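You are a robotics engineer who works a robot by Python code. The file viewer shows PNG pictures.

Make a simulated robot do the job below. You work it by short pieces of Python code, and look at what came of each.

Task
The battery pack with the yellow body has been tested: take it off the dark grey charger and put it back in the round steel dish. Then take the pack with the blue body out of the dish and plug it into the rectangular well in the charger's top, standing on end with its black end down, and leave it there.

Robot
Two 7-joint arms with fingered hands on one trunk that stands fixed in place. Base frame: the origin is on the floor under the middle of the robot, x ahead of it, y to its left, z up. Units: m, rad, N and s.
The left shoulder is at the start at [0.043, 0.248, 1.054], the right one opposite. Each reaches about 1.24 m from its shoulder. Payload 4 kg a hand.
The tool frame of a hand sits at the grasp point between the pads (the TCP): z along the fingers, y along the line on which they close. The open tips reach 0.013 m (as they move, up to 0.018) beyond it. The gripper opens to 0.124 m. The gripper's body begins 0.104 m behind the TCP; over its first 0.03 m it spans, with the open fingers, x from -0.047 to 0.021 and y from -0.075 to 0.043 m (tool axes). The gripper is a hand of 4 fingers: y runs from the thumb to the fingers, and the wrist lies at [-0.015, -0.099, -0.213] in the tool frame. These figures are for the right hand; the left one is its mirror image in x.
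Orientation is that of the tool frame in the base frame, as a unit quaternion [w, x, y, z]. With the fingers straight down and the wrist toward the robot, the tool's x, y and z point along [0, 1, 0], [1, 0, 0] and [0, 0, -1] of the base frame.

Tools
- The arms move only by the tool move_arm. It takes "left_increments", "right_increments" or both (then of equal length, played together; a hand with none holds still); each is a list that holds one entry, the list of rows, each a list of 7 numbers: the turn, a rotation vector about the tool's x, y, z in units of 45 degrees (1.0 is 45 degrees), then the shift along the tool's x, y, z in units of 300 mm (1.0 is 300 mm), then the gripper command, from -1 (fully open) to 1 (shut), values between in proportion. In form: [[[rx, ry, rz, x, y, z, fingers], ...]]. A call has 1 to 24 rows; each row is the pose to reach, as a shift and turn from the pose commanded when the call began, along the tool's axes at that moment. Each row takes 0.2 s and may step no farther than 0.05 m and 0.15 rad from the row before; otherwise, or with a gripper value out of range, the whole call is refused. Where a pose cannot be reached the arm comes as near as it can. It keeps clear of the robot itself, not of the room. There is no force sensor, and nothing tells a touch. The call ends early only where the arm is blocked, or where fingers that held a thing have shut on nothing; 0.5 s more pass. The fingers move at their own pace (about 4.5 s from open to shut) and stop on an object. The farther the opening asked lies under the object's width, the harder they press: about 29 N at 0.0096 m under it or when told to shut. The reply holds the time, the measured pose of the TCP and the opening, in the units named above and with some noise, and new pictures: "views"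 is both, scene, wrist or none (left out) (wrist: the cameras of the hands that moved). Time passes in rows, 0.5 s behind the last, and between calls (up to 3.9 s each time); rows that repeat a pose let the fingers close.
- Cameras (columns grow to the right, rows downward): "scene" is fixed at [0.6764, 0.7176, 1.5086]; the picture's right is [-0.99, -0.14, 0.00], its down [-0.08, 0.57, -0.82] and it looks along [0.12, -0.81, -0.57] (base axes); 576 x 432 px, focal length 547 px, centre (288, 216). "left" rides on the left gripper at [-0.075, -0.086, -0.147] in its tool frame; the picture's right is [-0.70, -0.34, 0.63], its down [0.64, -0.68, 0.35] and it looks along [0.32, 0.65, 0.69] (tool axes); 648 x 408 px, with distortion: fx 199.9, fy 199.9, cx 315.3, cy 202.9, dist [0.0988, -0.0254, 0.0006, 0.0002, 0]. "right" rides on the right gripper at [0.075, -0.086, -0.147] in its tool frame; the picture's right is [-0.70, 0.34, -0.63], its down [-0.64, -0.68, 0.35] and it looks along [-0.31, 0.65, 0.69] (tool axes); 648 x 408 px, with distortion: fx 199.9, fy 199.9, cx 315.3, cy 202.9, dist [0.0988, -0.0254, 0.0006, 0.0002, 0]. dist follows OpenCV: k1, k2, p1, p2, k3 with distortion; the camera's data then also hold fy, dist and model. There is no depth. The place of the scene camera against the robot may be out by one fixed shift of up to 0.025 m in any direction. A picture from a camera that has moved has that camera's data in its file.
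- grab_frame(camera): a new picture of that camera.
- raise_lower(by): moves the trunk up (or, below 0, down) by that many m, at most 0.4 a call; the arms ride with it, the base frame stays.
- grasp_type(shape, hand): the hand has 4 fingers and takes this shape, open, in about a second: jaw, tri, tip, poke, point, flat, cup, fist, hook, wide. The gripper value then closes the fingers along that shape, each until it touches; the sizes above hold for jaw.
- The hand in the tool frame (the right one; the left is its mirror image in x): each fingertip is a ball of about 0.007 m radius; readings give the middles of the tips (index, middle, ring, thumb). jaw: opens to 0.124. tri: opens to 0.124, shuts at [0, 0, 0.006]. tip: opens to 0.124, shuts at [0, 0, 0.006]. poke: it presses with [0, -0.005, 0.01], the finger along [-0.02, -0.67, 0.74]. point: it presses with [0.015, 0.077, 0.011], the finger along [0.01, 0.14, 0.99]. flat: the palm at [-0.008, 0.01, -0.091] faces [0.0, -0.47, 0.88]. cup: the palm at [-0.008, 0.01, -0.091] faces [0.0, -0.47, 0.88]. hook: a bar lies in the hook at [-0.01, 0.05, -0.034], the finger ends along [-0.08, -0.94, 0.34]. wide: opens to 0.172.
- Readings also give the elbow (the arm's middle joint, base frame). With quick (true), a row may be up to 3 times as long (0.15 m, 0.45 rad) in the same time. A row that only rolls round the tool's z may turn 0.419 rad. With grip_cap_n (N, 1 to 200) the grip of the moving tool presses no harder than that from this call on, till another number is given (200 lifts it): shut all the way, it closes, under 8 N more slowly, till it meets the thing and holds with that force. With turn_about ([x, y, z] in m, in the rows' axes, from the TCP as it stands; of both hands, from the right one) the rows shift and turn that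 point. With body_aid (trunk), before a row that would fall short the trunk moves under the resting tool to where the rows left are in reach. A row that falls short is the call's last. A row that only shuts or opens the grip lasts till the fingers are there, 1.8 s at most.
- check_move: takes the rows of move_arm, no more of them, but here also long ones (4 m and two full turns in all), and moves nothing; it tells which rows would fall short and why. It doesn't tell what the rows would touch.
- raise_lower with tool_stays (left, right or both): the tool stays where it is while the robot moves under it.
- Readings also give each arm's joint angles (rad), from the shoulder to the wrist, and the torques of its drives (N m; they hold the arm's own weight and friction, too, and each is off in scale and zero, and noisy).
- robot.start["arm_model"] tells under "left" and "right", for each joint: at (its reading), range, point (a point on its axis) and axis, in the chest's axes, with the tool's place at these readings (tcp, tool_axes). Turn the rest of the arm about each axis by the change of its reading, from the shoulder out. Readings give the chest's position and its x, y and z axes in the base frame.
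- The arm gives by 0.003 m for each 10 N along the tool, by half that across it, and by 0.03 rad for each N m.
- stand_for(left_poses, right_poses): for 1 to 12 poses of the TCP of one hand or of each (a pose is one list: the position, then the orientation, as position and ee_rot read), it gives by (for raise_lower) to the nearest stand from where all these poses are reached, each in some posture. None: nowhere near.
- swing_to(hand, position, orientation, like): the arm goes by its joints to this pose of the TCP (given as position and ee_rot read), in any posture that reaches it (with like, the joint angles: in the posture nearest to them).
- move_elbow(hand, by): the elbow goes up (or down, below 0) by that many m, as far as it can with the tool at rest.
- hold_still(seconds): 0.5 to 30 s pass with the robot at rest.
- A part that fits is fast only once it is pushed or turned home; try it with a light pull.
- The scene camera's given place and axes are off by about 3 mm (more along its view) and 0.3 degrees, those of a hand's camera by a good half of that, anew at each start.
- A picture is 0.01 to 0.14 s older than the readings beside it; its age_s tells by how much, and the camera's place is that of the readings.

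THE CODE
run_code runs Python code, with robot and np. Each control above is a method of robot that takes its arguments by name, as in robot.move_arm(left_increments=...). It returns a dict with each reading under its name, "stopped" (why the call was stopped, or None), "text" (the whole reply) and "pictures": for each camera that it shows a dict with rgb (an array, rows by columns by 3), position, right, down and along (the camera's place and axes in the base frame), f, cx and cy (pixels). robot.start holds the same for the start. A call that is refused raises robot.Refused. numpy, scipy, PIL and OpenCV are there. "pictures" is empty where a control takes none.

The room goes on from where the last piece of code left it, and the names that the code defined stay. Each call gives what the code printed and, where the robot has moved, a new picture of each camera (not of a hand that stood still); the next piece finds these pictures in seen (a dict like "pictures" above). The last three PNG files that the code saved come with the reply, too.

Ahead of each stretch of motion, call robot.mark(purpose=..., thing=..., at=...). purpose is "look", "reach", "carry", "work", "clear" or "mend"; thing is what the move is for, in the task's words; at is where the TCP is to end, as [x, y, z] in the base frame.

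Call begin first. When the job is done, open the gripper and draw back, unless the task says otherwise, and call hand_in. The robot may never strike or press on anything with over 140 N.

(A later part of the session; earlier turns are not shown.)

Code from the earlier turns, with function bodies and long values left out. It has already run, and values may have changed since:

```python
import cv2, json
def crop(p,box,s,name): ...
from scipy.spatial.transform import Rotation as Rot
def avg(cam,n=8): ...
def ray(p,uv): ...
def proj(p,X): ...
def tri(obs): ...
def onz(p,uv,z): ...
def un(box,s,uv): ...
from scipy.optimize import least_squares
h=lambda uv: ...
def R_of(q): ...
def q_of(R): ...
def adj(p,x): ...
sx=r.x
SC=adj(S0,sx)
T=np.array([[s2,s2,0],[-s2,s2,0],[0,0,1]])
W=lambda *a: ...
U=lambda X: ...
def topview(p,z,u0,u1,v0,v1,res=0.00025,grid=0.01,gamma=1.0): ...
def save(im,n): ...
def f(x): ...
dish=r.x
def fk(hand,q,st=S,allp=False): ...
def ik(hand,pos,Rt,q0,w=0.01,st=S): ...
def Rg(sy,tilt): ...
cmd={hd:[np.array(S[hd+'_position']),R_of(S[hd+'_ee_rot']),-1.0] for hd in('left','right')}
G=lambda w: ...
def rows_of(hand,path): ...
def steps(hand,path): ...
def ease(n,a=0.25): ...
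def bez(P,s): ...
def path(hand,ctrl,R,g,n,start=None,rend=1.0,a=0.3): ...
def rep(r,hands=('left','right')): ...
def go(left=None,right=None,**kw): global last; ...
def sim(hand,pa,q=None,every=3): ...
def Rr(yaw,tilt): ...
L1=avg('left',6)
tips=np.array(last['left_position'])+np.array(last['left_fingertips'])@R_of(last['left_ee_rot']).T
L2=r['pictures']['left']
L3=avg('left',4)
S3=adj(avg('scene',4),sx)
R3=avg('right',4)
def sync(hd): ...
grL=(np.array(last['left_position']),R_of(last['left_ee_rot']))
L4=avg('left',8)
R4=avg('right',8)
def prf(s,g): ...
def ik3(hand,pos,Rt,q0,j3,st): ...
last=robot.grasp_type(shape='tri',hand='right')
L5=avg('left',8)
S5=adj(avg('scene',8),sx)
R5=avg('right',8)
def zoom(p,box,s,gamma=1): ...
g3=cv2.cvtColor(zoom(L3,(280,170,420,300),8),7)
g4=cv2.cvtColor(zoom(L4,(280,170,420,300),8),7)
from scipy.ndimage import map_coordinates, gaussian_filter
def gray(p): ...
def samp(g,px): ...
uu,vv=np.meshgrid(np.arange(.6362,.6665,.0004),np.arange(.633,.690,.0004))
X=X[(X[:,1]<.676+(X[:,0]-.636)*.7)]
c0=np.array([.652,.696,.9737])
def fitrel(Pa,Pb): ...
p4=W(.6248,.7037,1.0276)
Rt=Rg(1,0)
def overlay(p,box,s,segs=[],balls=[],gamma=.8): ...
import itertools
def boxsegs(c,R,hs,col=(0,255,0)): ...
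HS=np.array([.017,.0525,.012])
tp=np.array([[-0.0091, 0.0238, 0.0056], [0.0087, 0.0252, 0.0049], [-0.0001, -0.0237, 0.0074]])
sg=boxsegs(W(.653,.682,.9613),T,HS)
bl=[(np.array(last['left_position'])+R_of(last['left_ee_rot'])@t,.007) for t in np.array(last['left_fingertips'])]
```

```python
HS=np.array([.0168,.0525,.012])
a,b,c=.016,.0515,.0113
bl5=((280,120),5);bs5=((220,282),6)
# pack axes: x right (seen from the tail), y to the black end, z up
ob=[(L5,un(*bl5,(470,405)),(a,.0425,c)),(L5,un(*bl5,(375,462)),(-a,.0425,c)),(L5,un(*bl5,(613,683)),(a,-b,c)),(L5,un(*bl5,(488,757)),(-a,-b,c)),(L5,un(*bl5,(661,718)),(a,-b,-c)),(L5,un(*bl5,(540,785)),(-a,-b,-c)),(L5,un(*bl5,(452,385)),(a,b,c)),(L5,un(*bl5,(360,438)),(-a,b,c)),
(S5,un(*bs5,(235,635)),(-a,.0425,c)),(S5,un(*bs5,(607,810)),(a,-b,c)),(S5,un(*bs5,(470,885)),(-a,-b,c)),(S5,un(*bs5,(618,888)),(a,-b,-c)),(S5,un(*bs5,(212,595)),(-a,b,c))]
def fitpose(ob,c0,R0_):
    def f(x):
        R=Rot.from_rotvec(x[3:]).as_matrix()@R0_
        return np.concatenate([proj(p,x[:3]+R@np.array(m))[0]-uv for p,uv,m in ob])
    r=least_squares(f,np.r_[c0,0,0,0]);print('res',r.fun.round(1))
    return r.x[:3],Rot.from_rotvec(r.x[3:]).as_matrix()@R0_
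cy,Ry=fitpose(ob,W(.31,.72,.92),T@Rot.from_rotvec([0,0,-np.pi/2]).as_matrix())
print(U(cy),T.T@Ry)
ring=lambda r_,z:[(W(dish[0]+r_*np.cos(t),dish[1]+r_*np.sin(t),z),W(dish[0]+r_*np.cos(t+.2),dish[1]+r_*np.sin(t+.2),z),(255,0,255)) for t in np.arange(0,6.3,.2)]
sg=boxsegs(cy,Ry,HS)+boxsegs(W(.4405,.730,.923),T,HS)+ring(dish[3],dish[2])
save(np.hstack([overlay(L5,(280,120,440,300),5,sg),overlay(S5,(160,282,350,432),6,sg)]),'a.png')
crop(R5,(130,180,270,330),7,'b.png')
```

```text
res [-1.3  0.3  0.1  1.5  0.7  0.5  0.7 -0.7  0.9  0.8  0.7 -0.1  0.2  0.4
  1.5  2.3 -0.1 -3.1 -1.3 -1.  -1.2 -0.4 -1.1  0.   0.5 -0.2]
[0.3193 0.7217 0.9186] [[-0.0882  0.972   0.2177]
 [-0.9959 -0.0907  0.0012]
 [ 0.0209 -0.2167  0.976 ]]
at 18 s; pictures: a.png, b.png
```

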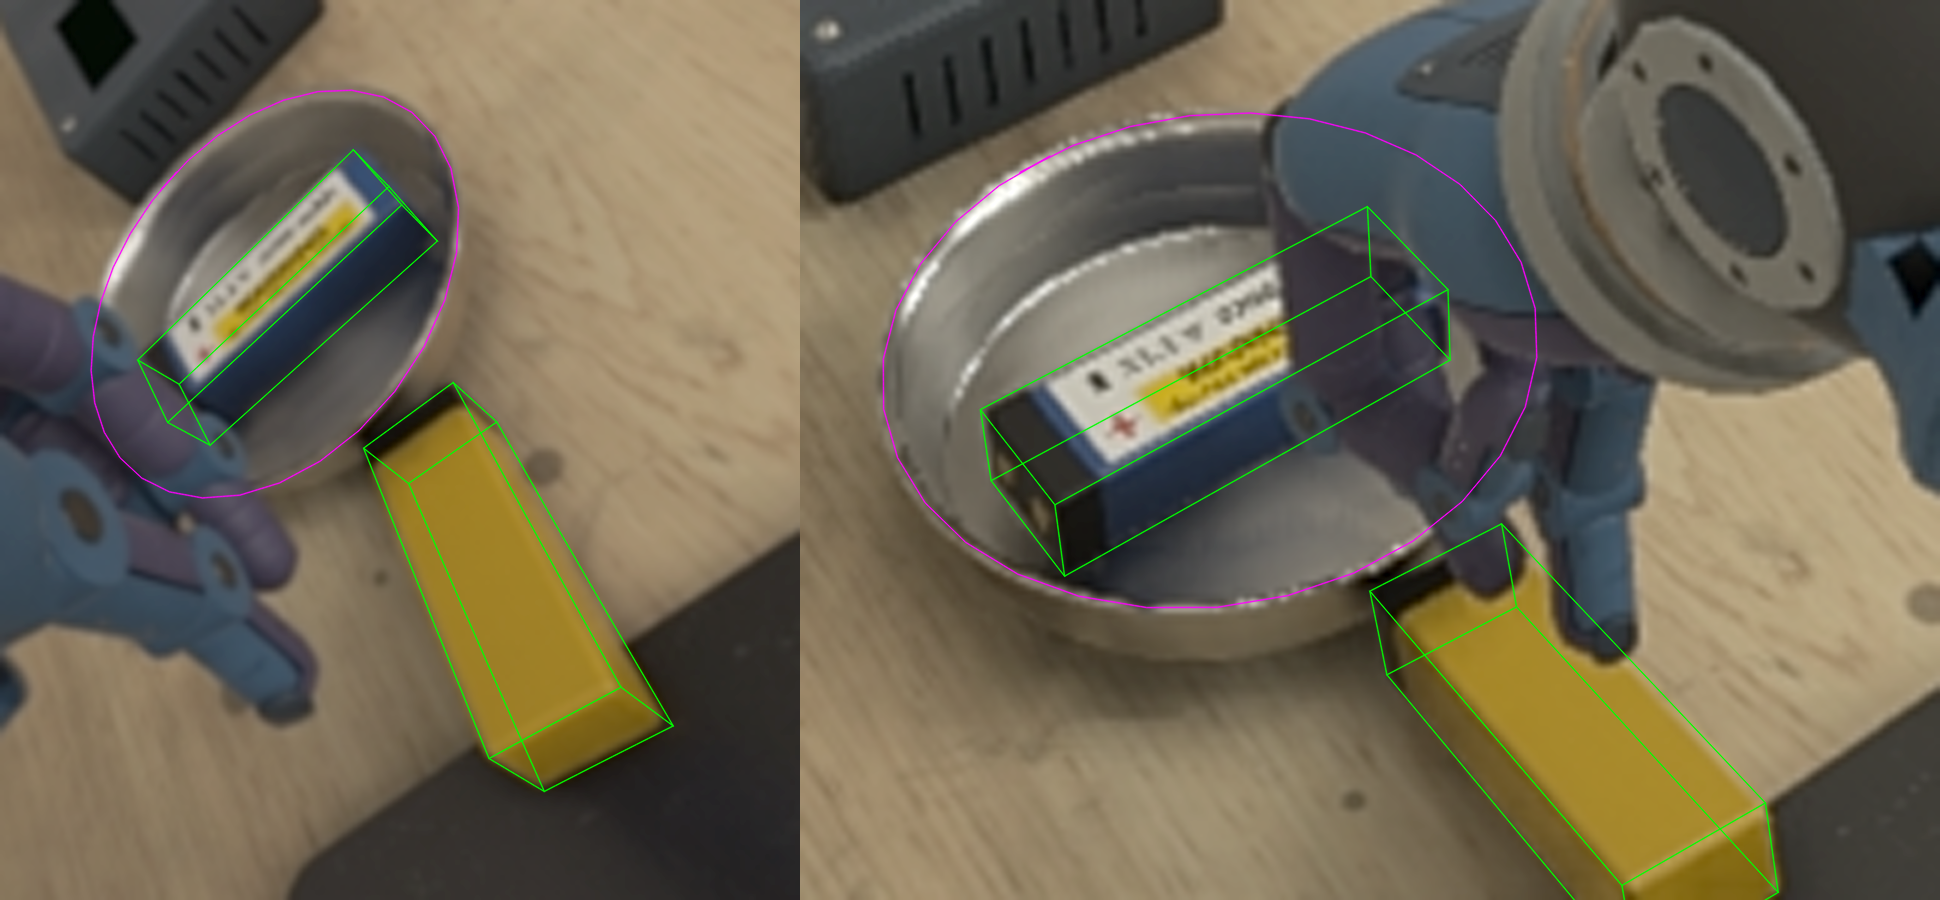

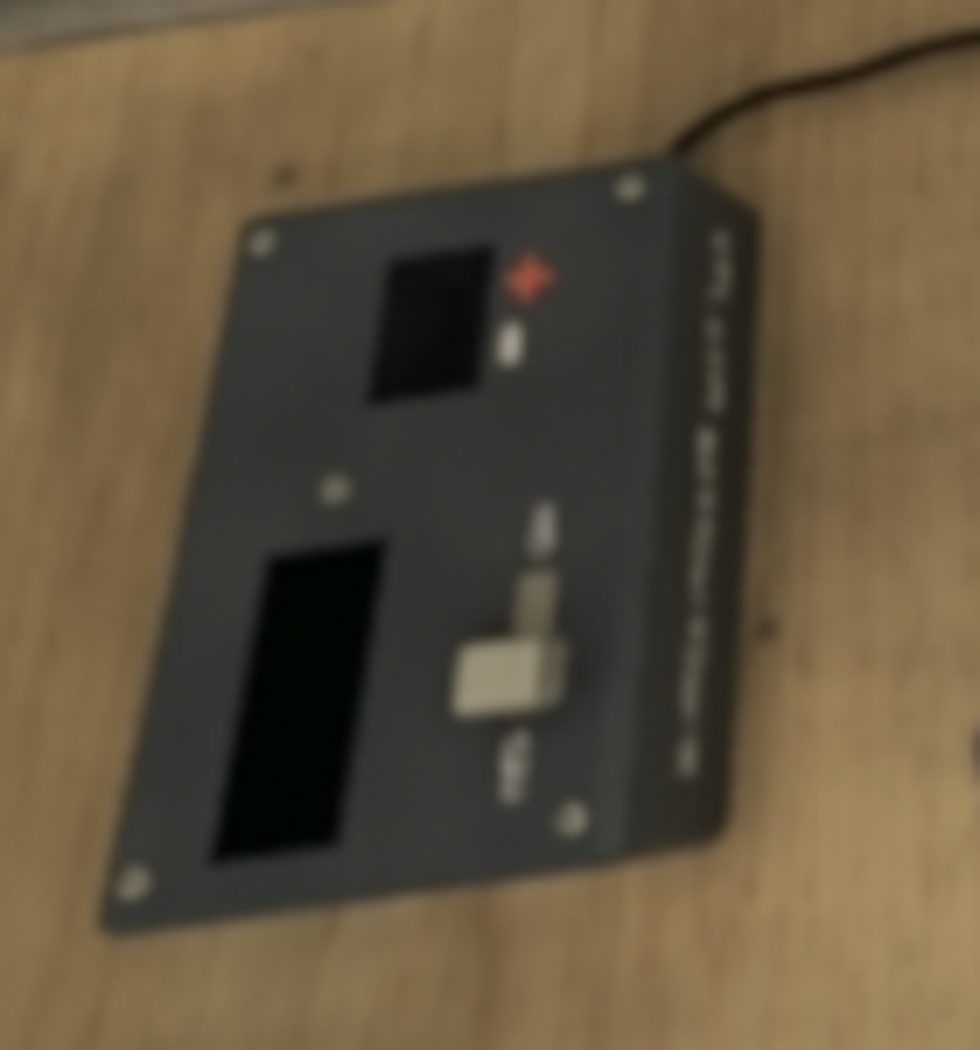

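```python
ax=Ry[:,1];yy=np.cross([0,0,1],ax);yy/=np.linalg.norm(yy);zz=np.cross(-ax,yy)
RY=np.stack([-ax,yy,zz],1);print(T.T@RY)
gY=cy-RY@np.array([0,.003,.007])
pl=path('left',[gY-zz*.07,gY-zz*.038],RY,G(.056),16,a=.25)
print(steps('left',pl),U(gY));sim('left',pl+[(gY,RY,0)],None,5)
ck=robot.check_move(left_increments=[rows_of('left',pl+[(gY,RY,0)])]);print(ck['text'])
if ck['text'].startswith('every'):
    robot.mark(purpose='mend',thing='battery pack with the yellow body',at=gY.tolist())
    r=go(left=pl,grip_cap_n=200)
    L6=avg('left',6);S6=adj(avg('scene',6),sx)
    sg=boxsegs(cy,Ry,HS)
    save(np.hstack([overlay(L6,(270,160,440,330),5,sg),overlay(S6,(200,262,350,432),5,sg)]),'a.png')
```

```text
[[-0.972   0.0929 -0.2157]
 [ 0.0907  0.9957  0.0201]
 [ 0.2167  0.     -0.9762]]
(np.float64(0.007257471091726585), 0.12423195573280073) [0.3205 0.7185 0.9254]
0 [0.285 0.744 1.026] [ 1.2   1.03 -0.95  1.83  1.47 -1.23 -0.07] 0.0 el [-0.27  0.69  1.1 ] wr [0.18 0.76 1.24]
5 [0.306 0.732 1.01 ] [ 1.23  0.96 -1.02  1.92  1.06 -1.37  0.54] 0.0 el [-0.24  0.69  1.1 ] wr [0.23 0.69 1.23]
10 [0.327 0.72  0.984] [ 1.25  0.81 -1.11  1.9   0.75 -1.77  1.12] 0.0 el [-0.16  0.7   1.08] wr [0.3  0.63 1.2 ]
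15 [0.329 0.718 0.962] [ 1.27  0.73 -1.18  1.82  0.69 -2.01  1.41] 0.0 el [-0.11  0.69  1.08] wr [0.35 0.62 1.17]
16 [0.32  0.719 0.925] [ 1.23  0.75 -1.19  1.83  0.66 -1.97  1.43] 0.0 el [-0.13  0.69  1.06] wr [0.34 0.62 1.14]
every row is in reach
left fingertips at the last pose, as now bent (base frame): [[0.75, 0.282, 0.919], [0.739, 0.295, 0.923], [0.72, 0.279, 0.996], [0.73, 0.277, 0.919]]
t 22.2 stopped None chest [-0.0154, 0.0004, 1.1998]
left uvz [0.3305 0.7174 0.9626] err [ 0.0018 -0.0003  0.0001] rot err [ 0.0013 -0.0007 -0.0031] gap 0.0569 elbow [-0.122  0.7    1.108]
  tips [[-0.0095, 0.0345, 0.0052], [0.0092, 0.0348, 0.0036], [0.0244, -0.0118, -0.0672], [0.0002, -0.036, 0.006]] 
  q [1.347, 0.756, -1.272, 1.847, 0.752, -1.974, 1.475] tau [44.84, 3.68, 18.36, 4.08, -1.2, -0.23, -0.02]
at 22 s; pictures: scene, left, a.png
```

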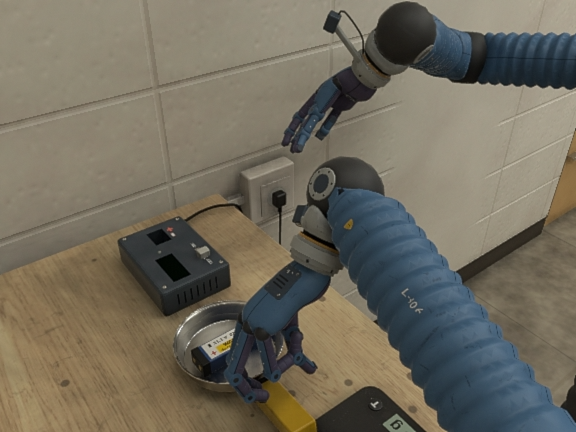

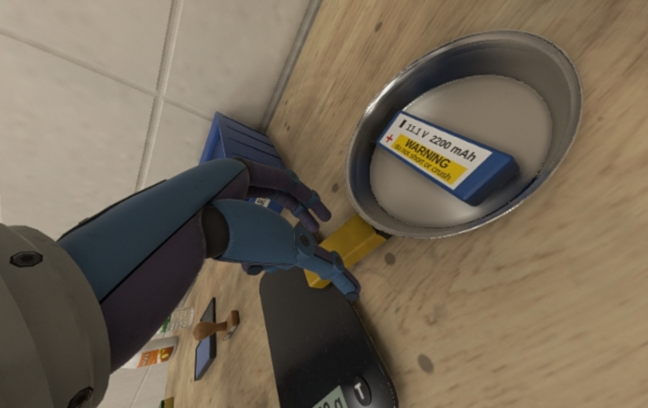

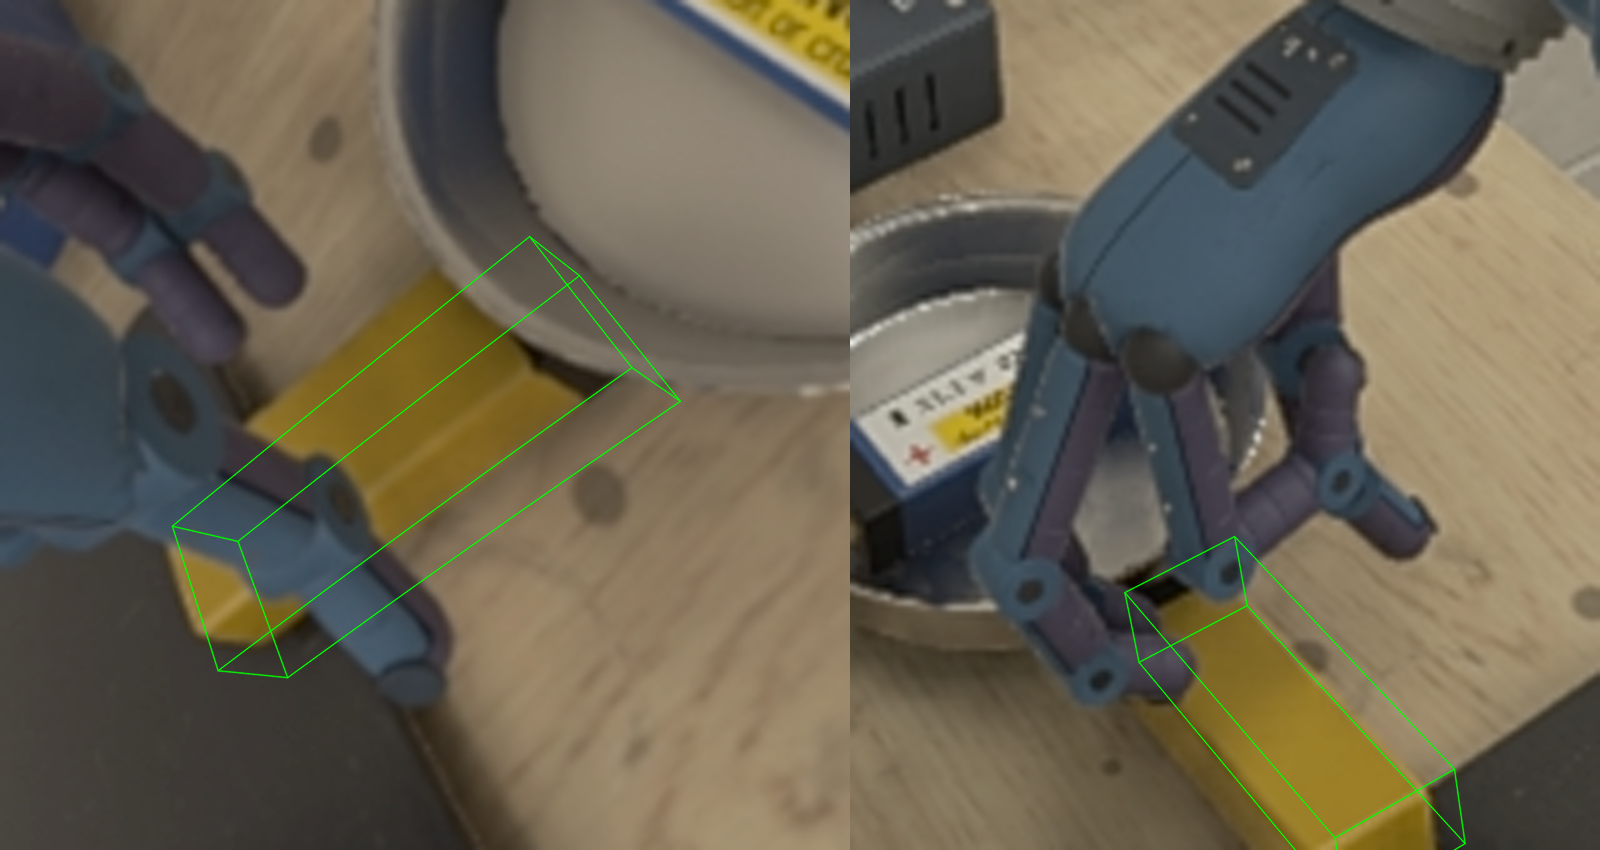

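```python
save(np.hstack([zoom(L6,(295,200,400,300),8,.8),zoom(S6,(235,332,335,432),8,.8)]),'a.png')
save(zoom(L6,(330,20,600,250),4,.9),'b.png')
```

```text
at 22 s; pictures: a.png, b.png
```

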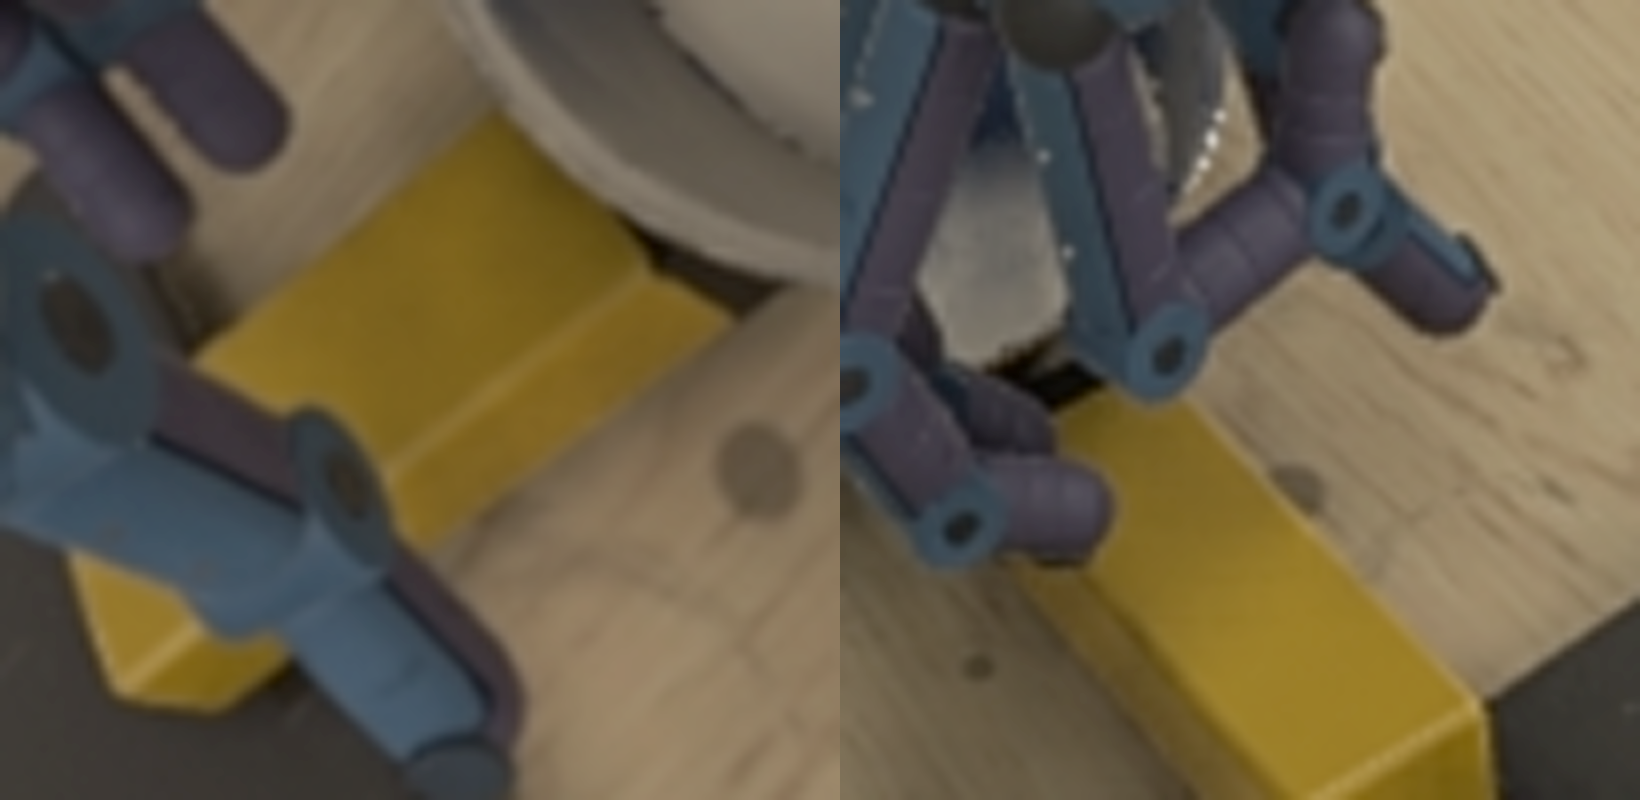

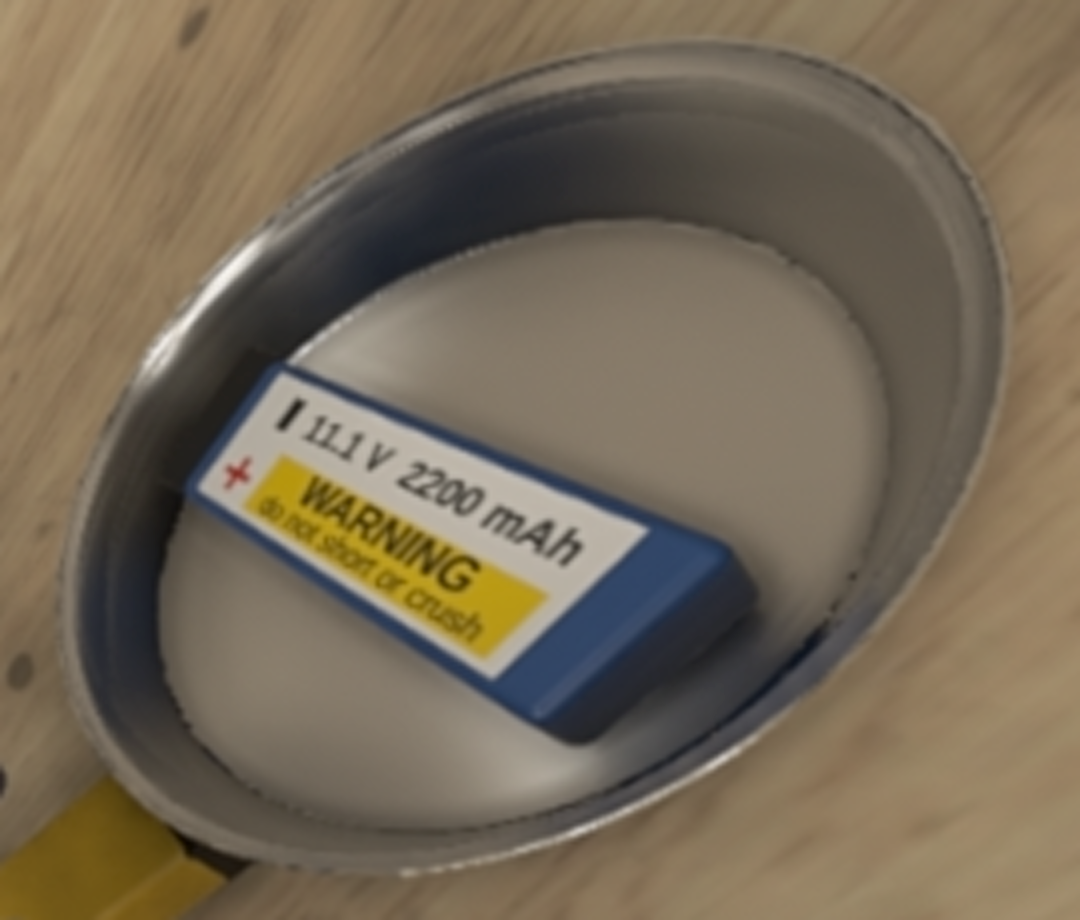

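```python
bl6=((295,200),8);bs6=((235,332),8)
def fitpose2(ob,lines,c0,R0_):
    def f(x):
        R=Rot.from_rotvec(x[3:]).as_matrix()@R0_
        e=[proj(p,x[:3]+R@np.array(m))[0]-uv for p,uv,m in ob]
        for p,uv,m1,m2 in lines:
            o,d=ray(p,uv);n=np.cross(x[:3]+R@np.array(m1)-o,x[:3]+R@np.array(m2)-o);e.append([d@n/np.linalg.norm(n)*p['f']])
        return np.concatenate(e)
    r=least_squares(f,np.r_[c0,0,0,0]);print('res',r.fun.round(1))
    return r.x[:3],Rot.from_rotvec(r.x[3:]).as_matrix()@R0_
E=lambda sx_,sz:((sx_*a,-b,sz*c),(sx_*a,b,sz*c))
ob=[(L6,un(*bl6,(648,270)),(a,.0425,c)),(L6,un(*bl6,(738,318)),(a,.0425,-c)),(L6,un(*bl6,(115,695)),(a,-b,c)),(L6,un(*bl6,(218,712)),(a,-b,-c)),(S6,un(*bs6,(1477-840,705)),(a,-b,c))]
ln=[(L6,un(*bl6,(200,352)),*E(-1,1)),(L6,un(*bl6,(490,115)),*E(-1,1)),(S6,un(*bs6,(1195-840,400)),*E(1,1)),(S6,un(*bs6,(1085-840,572)),*E(-1,1)),(S6,un(*bs6,(1285-840,795)),*E(-1,1)),(S6,un(*bs6,(1015-840,575)),*E(-1,-1)),(S6,un(*bs6,(1220-840,795)),*E(-1,-1)),(S6,un(*bs6,(1330-840,792)),(a,-b,c),(-a,-b,c)),(S6,un(*bs6,(1075-840,405)),(a,.0425,c),(-a,.0425,c))]
cy,Ry=fitpose2(ob,ln,cy,Ry);print(U(cy),T.T@Ry)
sg=boxsegs(cy,Ry,HS)
save(np.hstack([overlay(L6,(295,200,400,300),8,sg),overlay(S6,(235,332,335,432),8,sg)]),'a.png')
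bb=((330,20),4)
for k,l6,l5 in [('plus',(236,473),(205,354)),('near-right',(652,527),(339,168)),('near-left',(493,681),(376,215)),('far-left',(195,488),(197,385)),('far-right',(283,372),(166,329))]:
    X,e=tri([(L6,un(*bb,l6)),(L5,un(*bl5,l5))]);print(k,U(X),e,U(onz(L6,un(*bb,l6),.935)))
print(U(tri([(L6,un(*bl6,(759,470))),(SC,h((582,787)))])[0]),U(onz(L6,un(*bl6,(759,470)),.897)),U(onz(SC,h((582,787)),.897)))
```

```text
res [ 1.  -0.7  0.1 -0.3 -0.7 -0.2 -0.3 -0.1  0.9 -0.1 -0.3  0.6  0.  -0.4
  0.2 -1.   0.7  0.7  0.6]
[0.3168 0.7307 0.9206] [[-0.0699  0.9735  0.2176]
 [-0.9967 -0.0772  0.0253]
 [ 0.0414 -0.2151  0.9757]]
plus [0.4322 0.7569 0.9378] [0.0002, 0.0002] [0.4322 0.7593 0.935 ]
near-right [0.4533 0.6847 0.9372] [0.0002, 0.0002] [0.4538 0.6858 0.935 ]
near-left [0.425  0.6848 0.9378] [0.0003, 0.0003] [0.4249 0.6857 0.935 ]
far-left [0.4251 0.7654 0.9368] [0.0001, 0.0001] [0.4251 0.767  0.935 ]
far-right [0.4537 0.7644 0.9381] [0.0011, 0.0011] [0.4537 0.766  0.935 ]
[0.3419 0.6981 0.8972] [0.3417 0.6981 0.897 ] [0.3422 0.6982 0.897 ]
at 22 s; pictures: a.png
```

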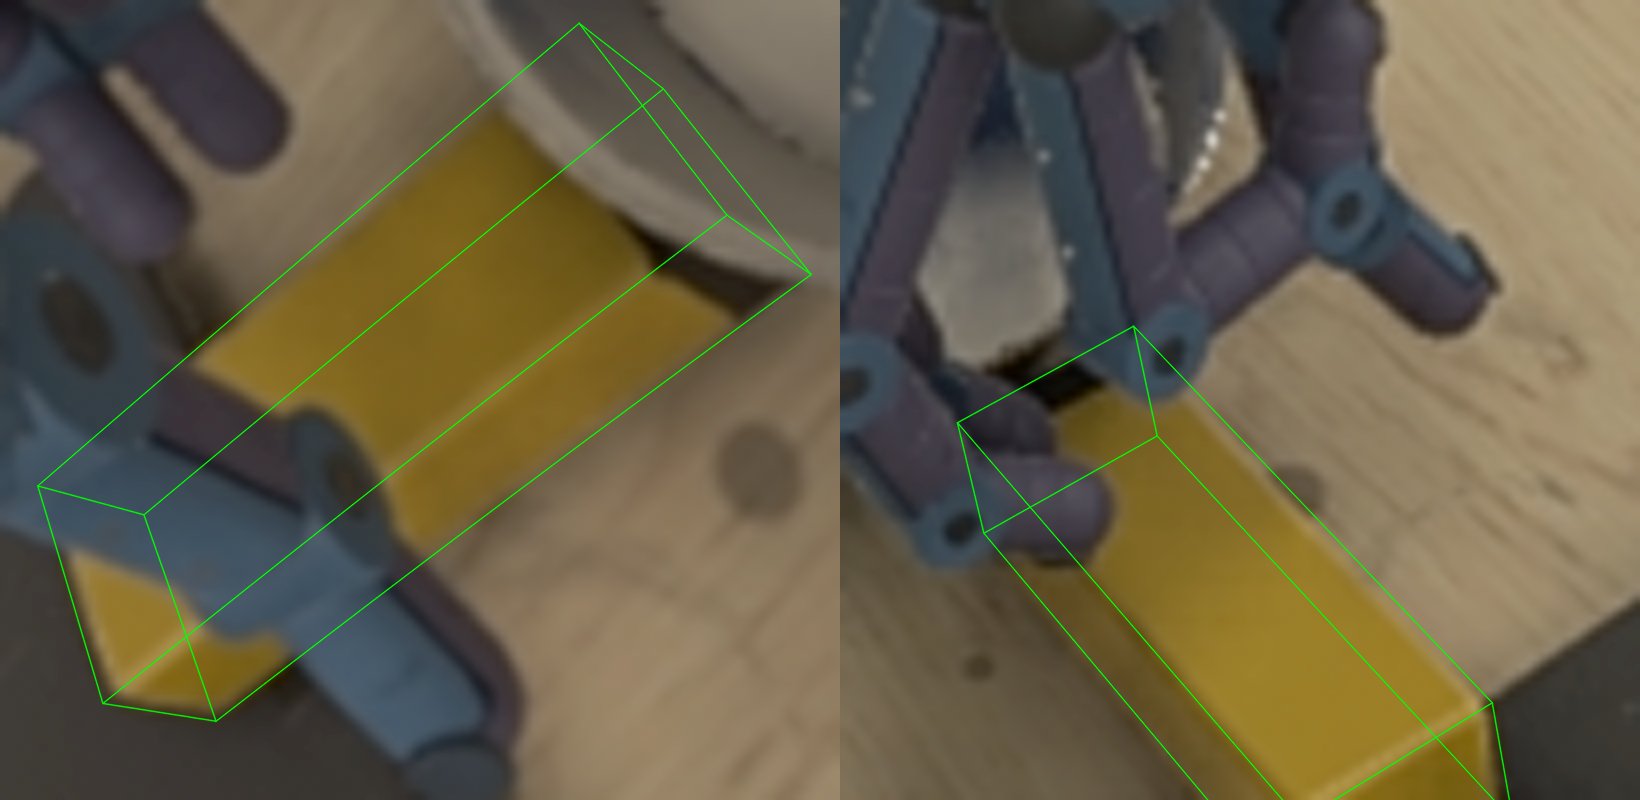

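```python
sync('left')
ax=Ry[:,1];yy=np.cross([0,0,1],ax);yy/=np.linalg.norm(yy);zz=np.cross(-ax,yy)
RY=np.stack([-ax,yy,zz],1)
gY=cy-RY@np.array([0,.003,.0052])
pl=path('left',[gY-zz*.028,gY-zz*.02,gY],RY,G(.056),7)
r=go(left=pl,views='wrist');L7=r['pictures']['left']
e=RY.T@(np.array(r['left_position'])-gY);print(e)
if np.abs(e).max()<0.0025:
    p,R,_=cmd['left'];r=go(left=[(p,R,1.0)]*4)
L8=avg('left',8);S8=adj(avg('scene',8),sx)
save(np.hstack([zoom(L7,(280,170,430,310),5),zoom(L8,(280,170,430,310),5)]),'a.png');save(zoom(S8,(220,322,340,432),8,.8),'b.png')
```

```text
t 26.4 stopped None chest [-0.0154, 0.0006, 1.1996]
left uvz [0.3172 0.7269 0.9245] err [-0.0005 -0.0007 -0.0012] rot err [-0.001   0.0012  0.0012] gap 0.0569 elbow [-0.137  0.705  1.112]
  tips [[-0.0095, 0.0345, 0.0052], [0.0092, 0.0348, 0.0036], [0.0244, -0.0118, -0.0672], [0.0002, -0.036, 0.006]] 
  q [1.36, 0.791, -1.36, 1.843, 0.766, -1.904, 1.525] tau [43.85, 4.13, 18.51, 4.17, -1.11, -0.12, -0.05]
[ 0.0001 -0.0008  0.0012]
t 28.4 stopped None chest [-0.0159, 0.0005, 1.1997]
left uvz [0.317  0.7267 0.927 ] err [-0.0007 -0.0009  0.0013] rot err [0.0055 0.0015 0.0023] gap 0.0353 elbow [-0.134  0.7    1.11 ]
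  tips [[-0.009, 0.0285, 0.0051], [0.0082, 0.0292, 0.005], [0.0236, -0.0084, -0.0771], [0.0012, -0.0177, 0.0082]] 
  q [1.361, 0.791, -1.361, 1.845, 0.763, -1.906, 1.527] tau [40.85, 2.48, 16.78, 3.79, -0.79, 0.48, 0.14]
at 28 s; pictures: scene, left, a.png, b.png
```

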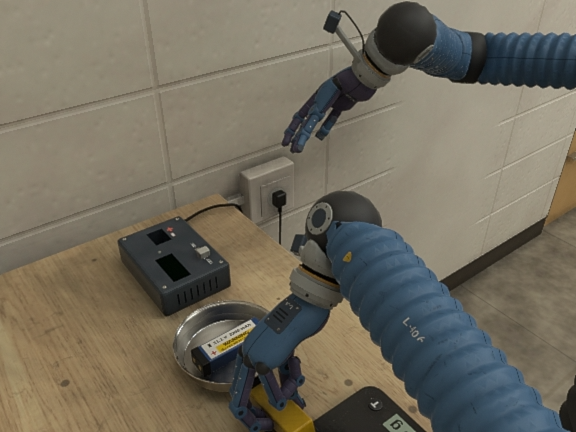

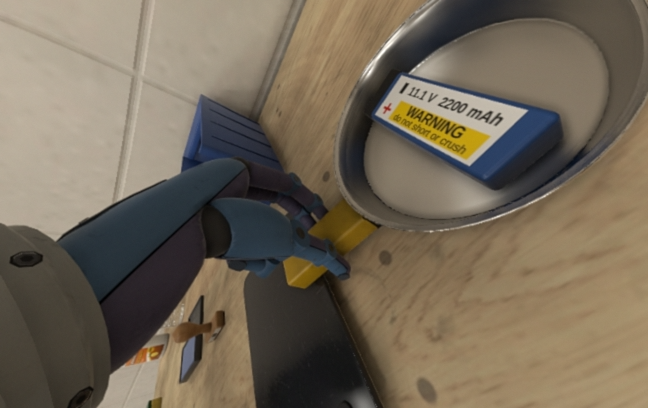

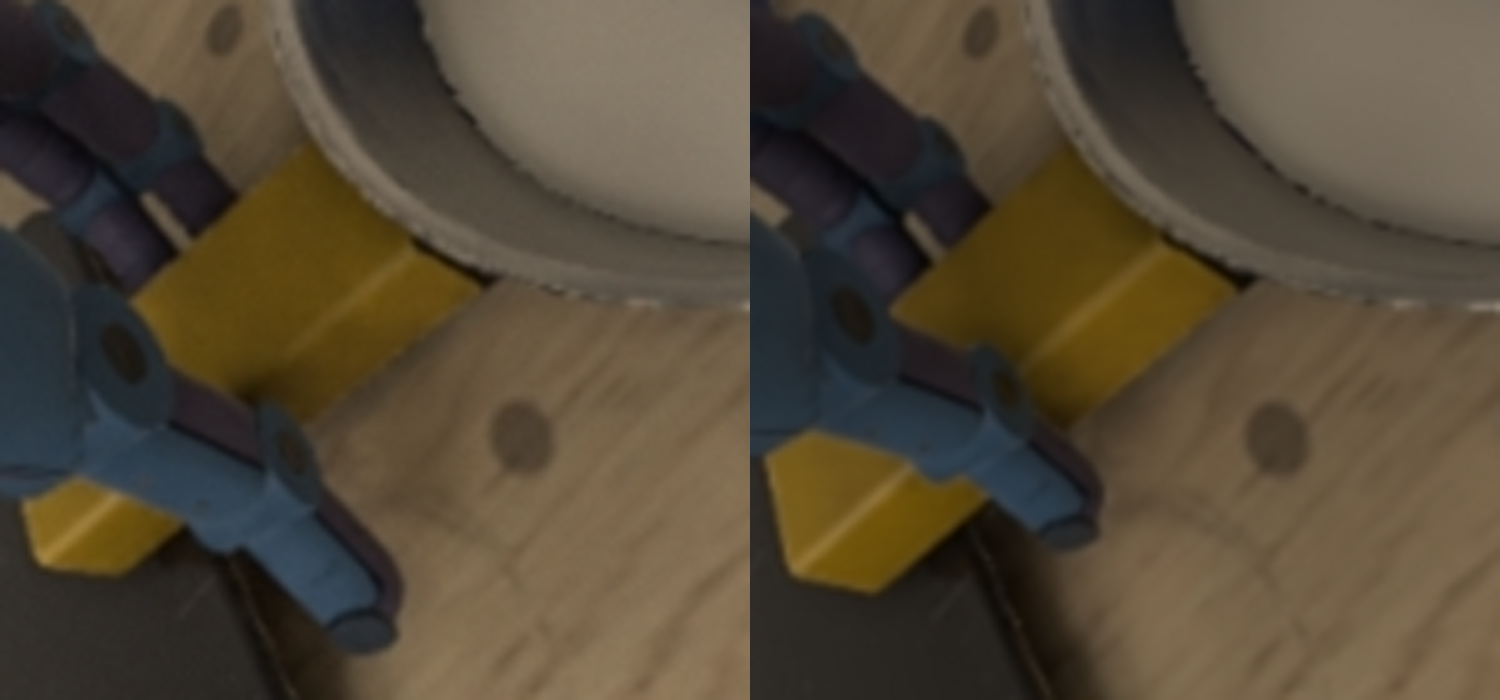

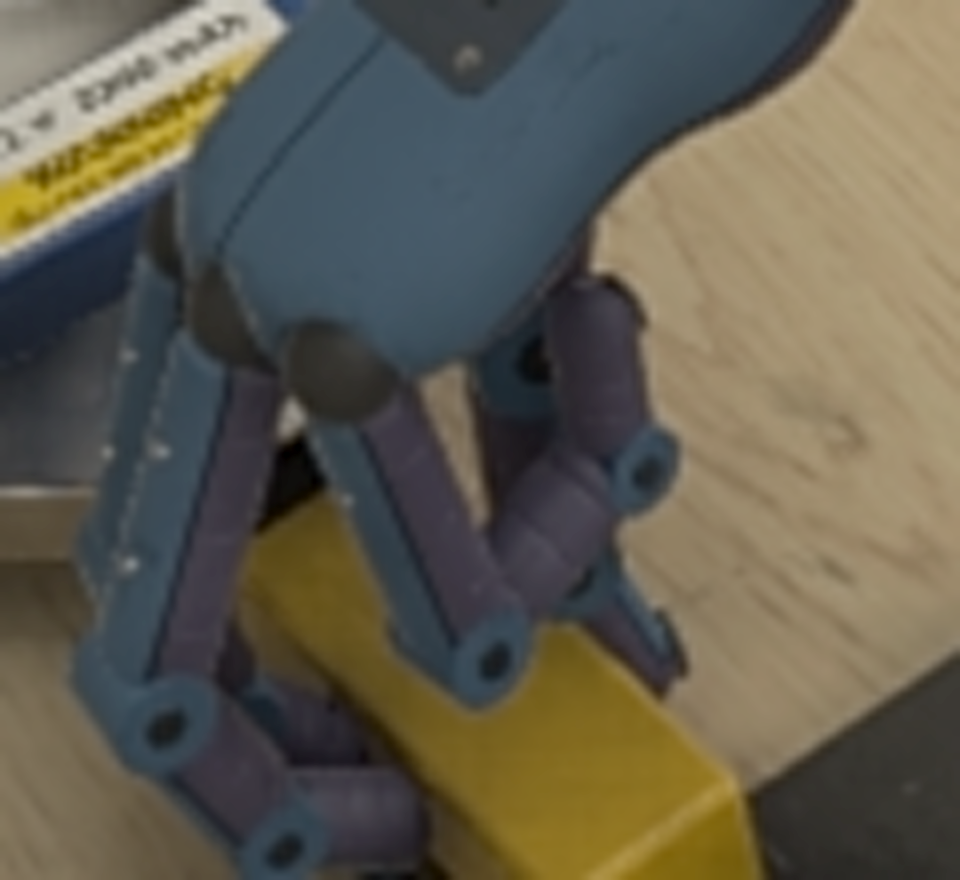

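```python
p,R,_=cmd['left']
RY0=Rr(85,0)
pl=path('left',[p+W(-.008,0,.012),p+W(-.02,0,.032)],Rr(72,0),1.0,8)
r=go(left=pl)
L9=avg('left',8);S9=adj(avg('scene',8),sx)
def diffim(A,B,box,s): 
    ga=zoom(A,box,s,.8);gb=zoom(B,box,s,.8)
    f=lambda g:np.clip(g[...,0].astype(int)*1.5-g[...,2]*0.8,0,255).astype(np.uint8)
    return np.dstack([f(ga),f(gb),f(gb)])
save(np.hstack([zoom(L8,(270,170,420,310),5),zoom(L9,(270,170,420,310),5)]),'a.png');save(diffim(L8,L9,(270,170,420,310),7),'b.png');save(zoom(S9,(230,312,350,432),8,.8),'c.png')
```

```text
t 30.3 stopped None chest [-0.0158, 0.0023, 1.1991]
left uvz [0.2961 0.7273 0.958 ] err [-0.0015 -0.0003  0.0003] rot err [ 0.0005 -0.0019  0.0057] gap 0.0356 elbow [-0.225  0.699  1.121]
  tips [[-0.0093, 0.0293, 0.0044], [0.0082, 0.0292, 0.005], [0.0245, -0.006, -0.0797], [-0.0004, -0.017, 0.0095]] 
  q [1.333, 0.958, -1.279, 1.993, 0.805, -1.613, 1.428] tau [40.33, 5.67, 19.95, 4.32, -1.4, 0.25, 0.02]
at 30 s; pictures: scene, left, a.png, b.png, c.png
```

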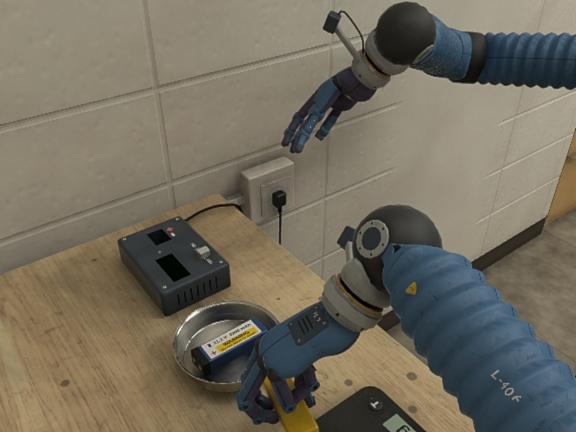

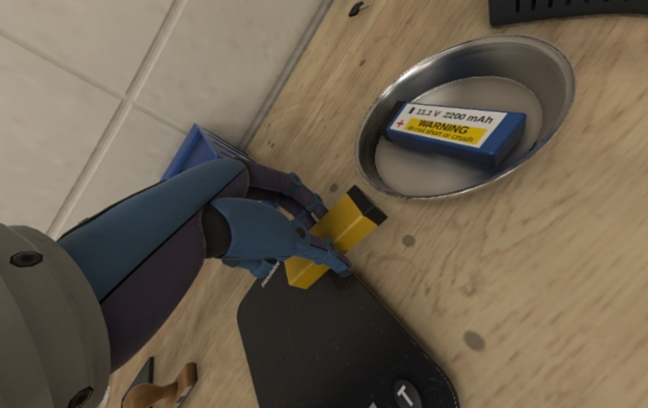

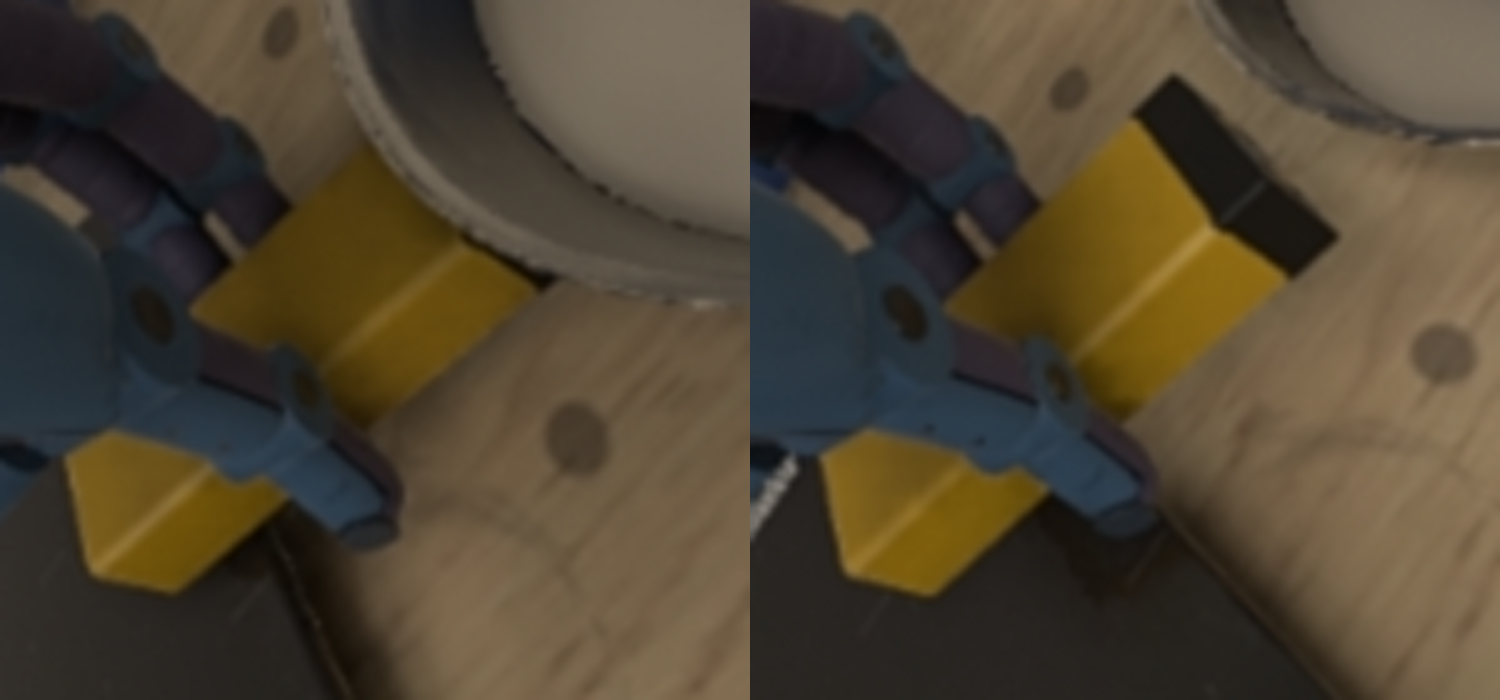

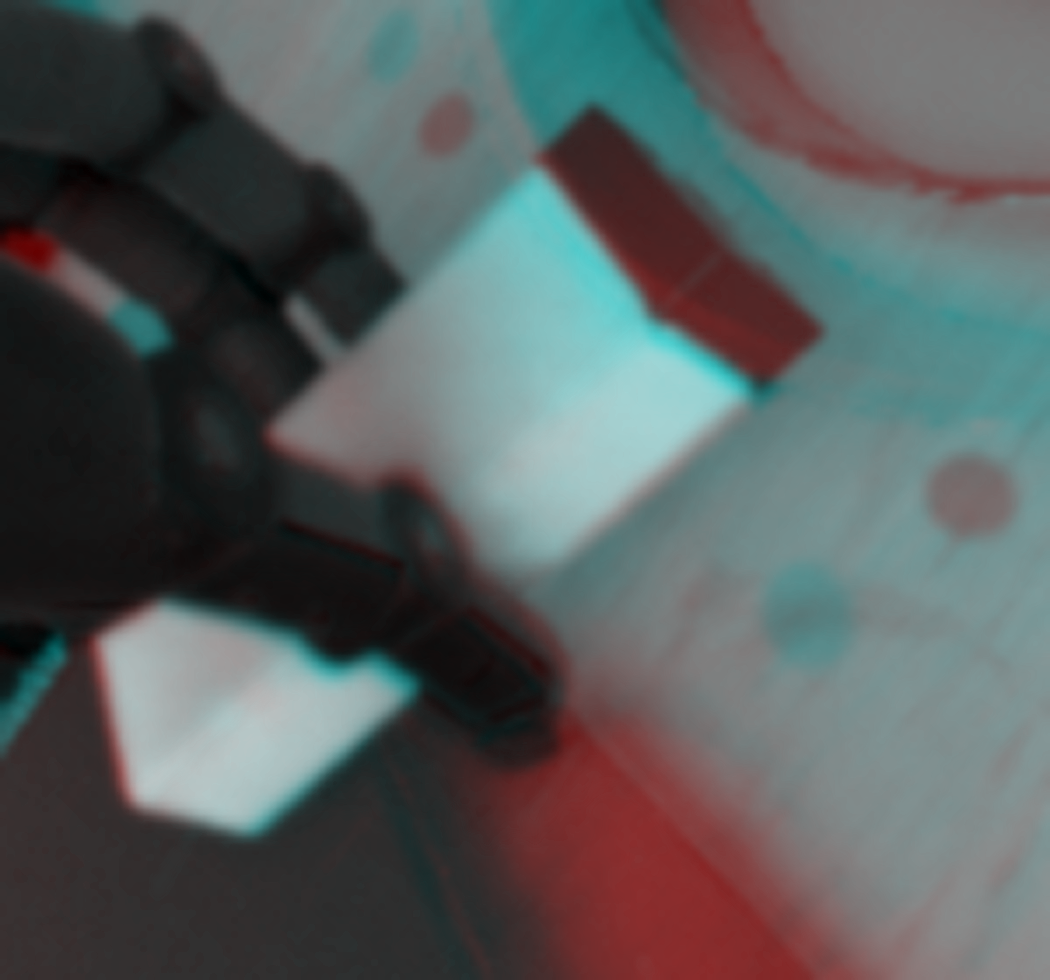

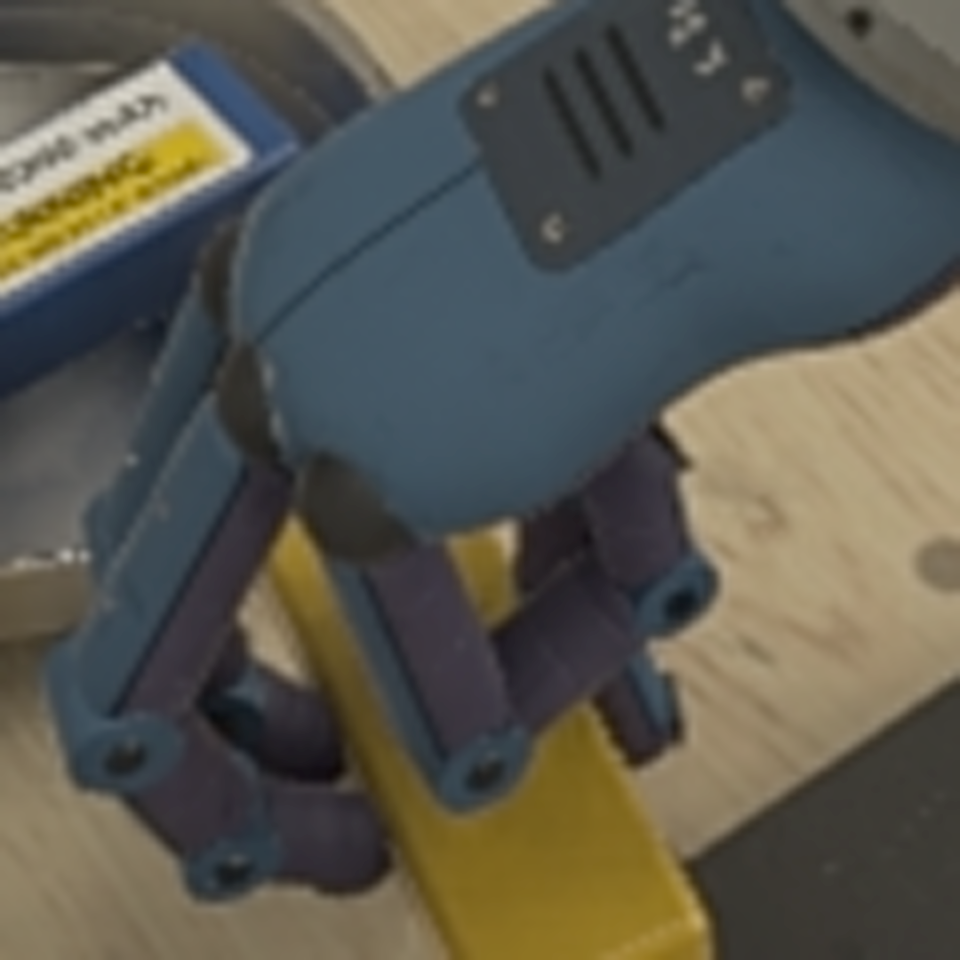

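```python
def enh(im,lo,hi): return np.clip((im.astype(float)-lo)/(hi-lo)*255,0,255).astype(np.uint8)
wc=np.array([.6965,.7092])
ims=[]
for p in (L1,L4,R4,R5):
    cx,cy_=proj(p,W(*wc,.949))[0].astype(int);box=(cx-22,cy_-22,cx+22,cy_+22)
    q=dict(p);q['rgb']=enh(p['rgb'],0,45)
    sg=boxsegs(W(*wc,.949-.015),T,np.array([.0185,.0135,.015]))
    ims.append(np.vstack([zoom(q,box,9),overlay(q,box,9,sg,gamma=1)]))
save(np.hstack(ims),'a.png')
save(np.hstack([topview(p,.949,.665,.735,.675,.735,.00014,.005,.6) for p in (R4,R5,S5)]),'b.png')
```

```text
at 30 s; pictures: a.png, b.png
```

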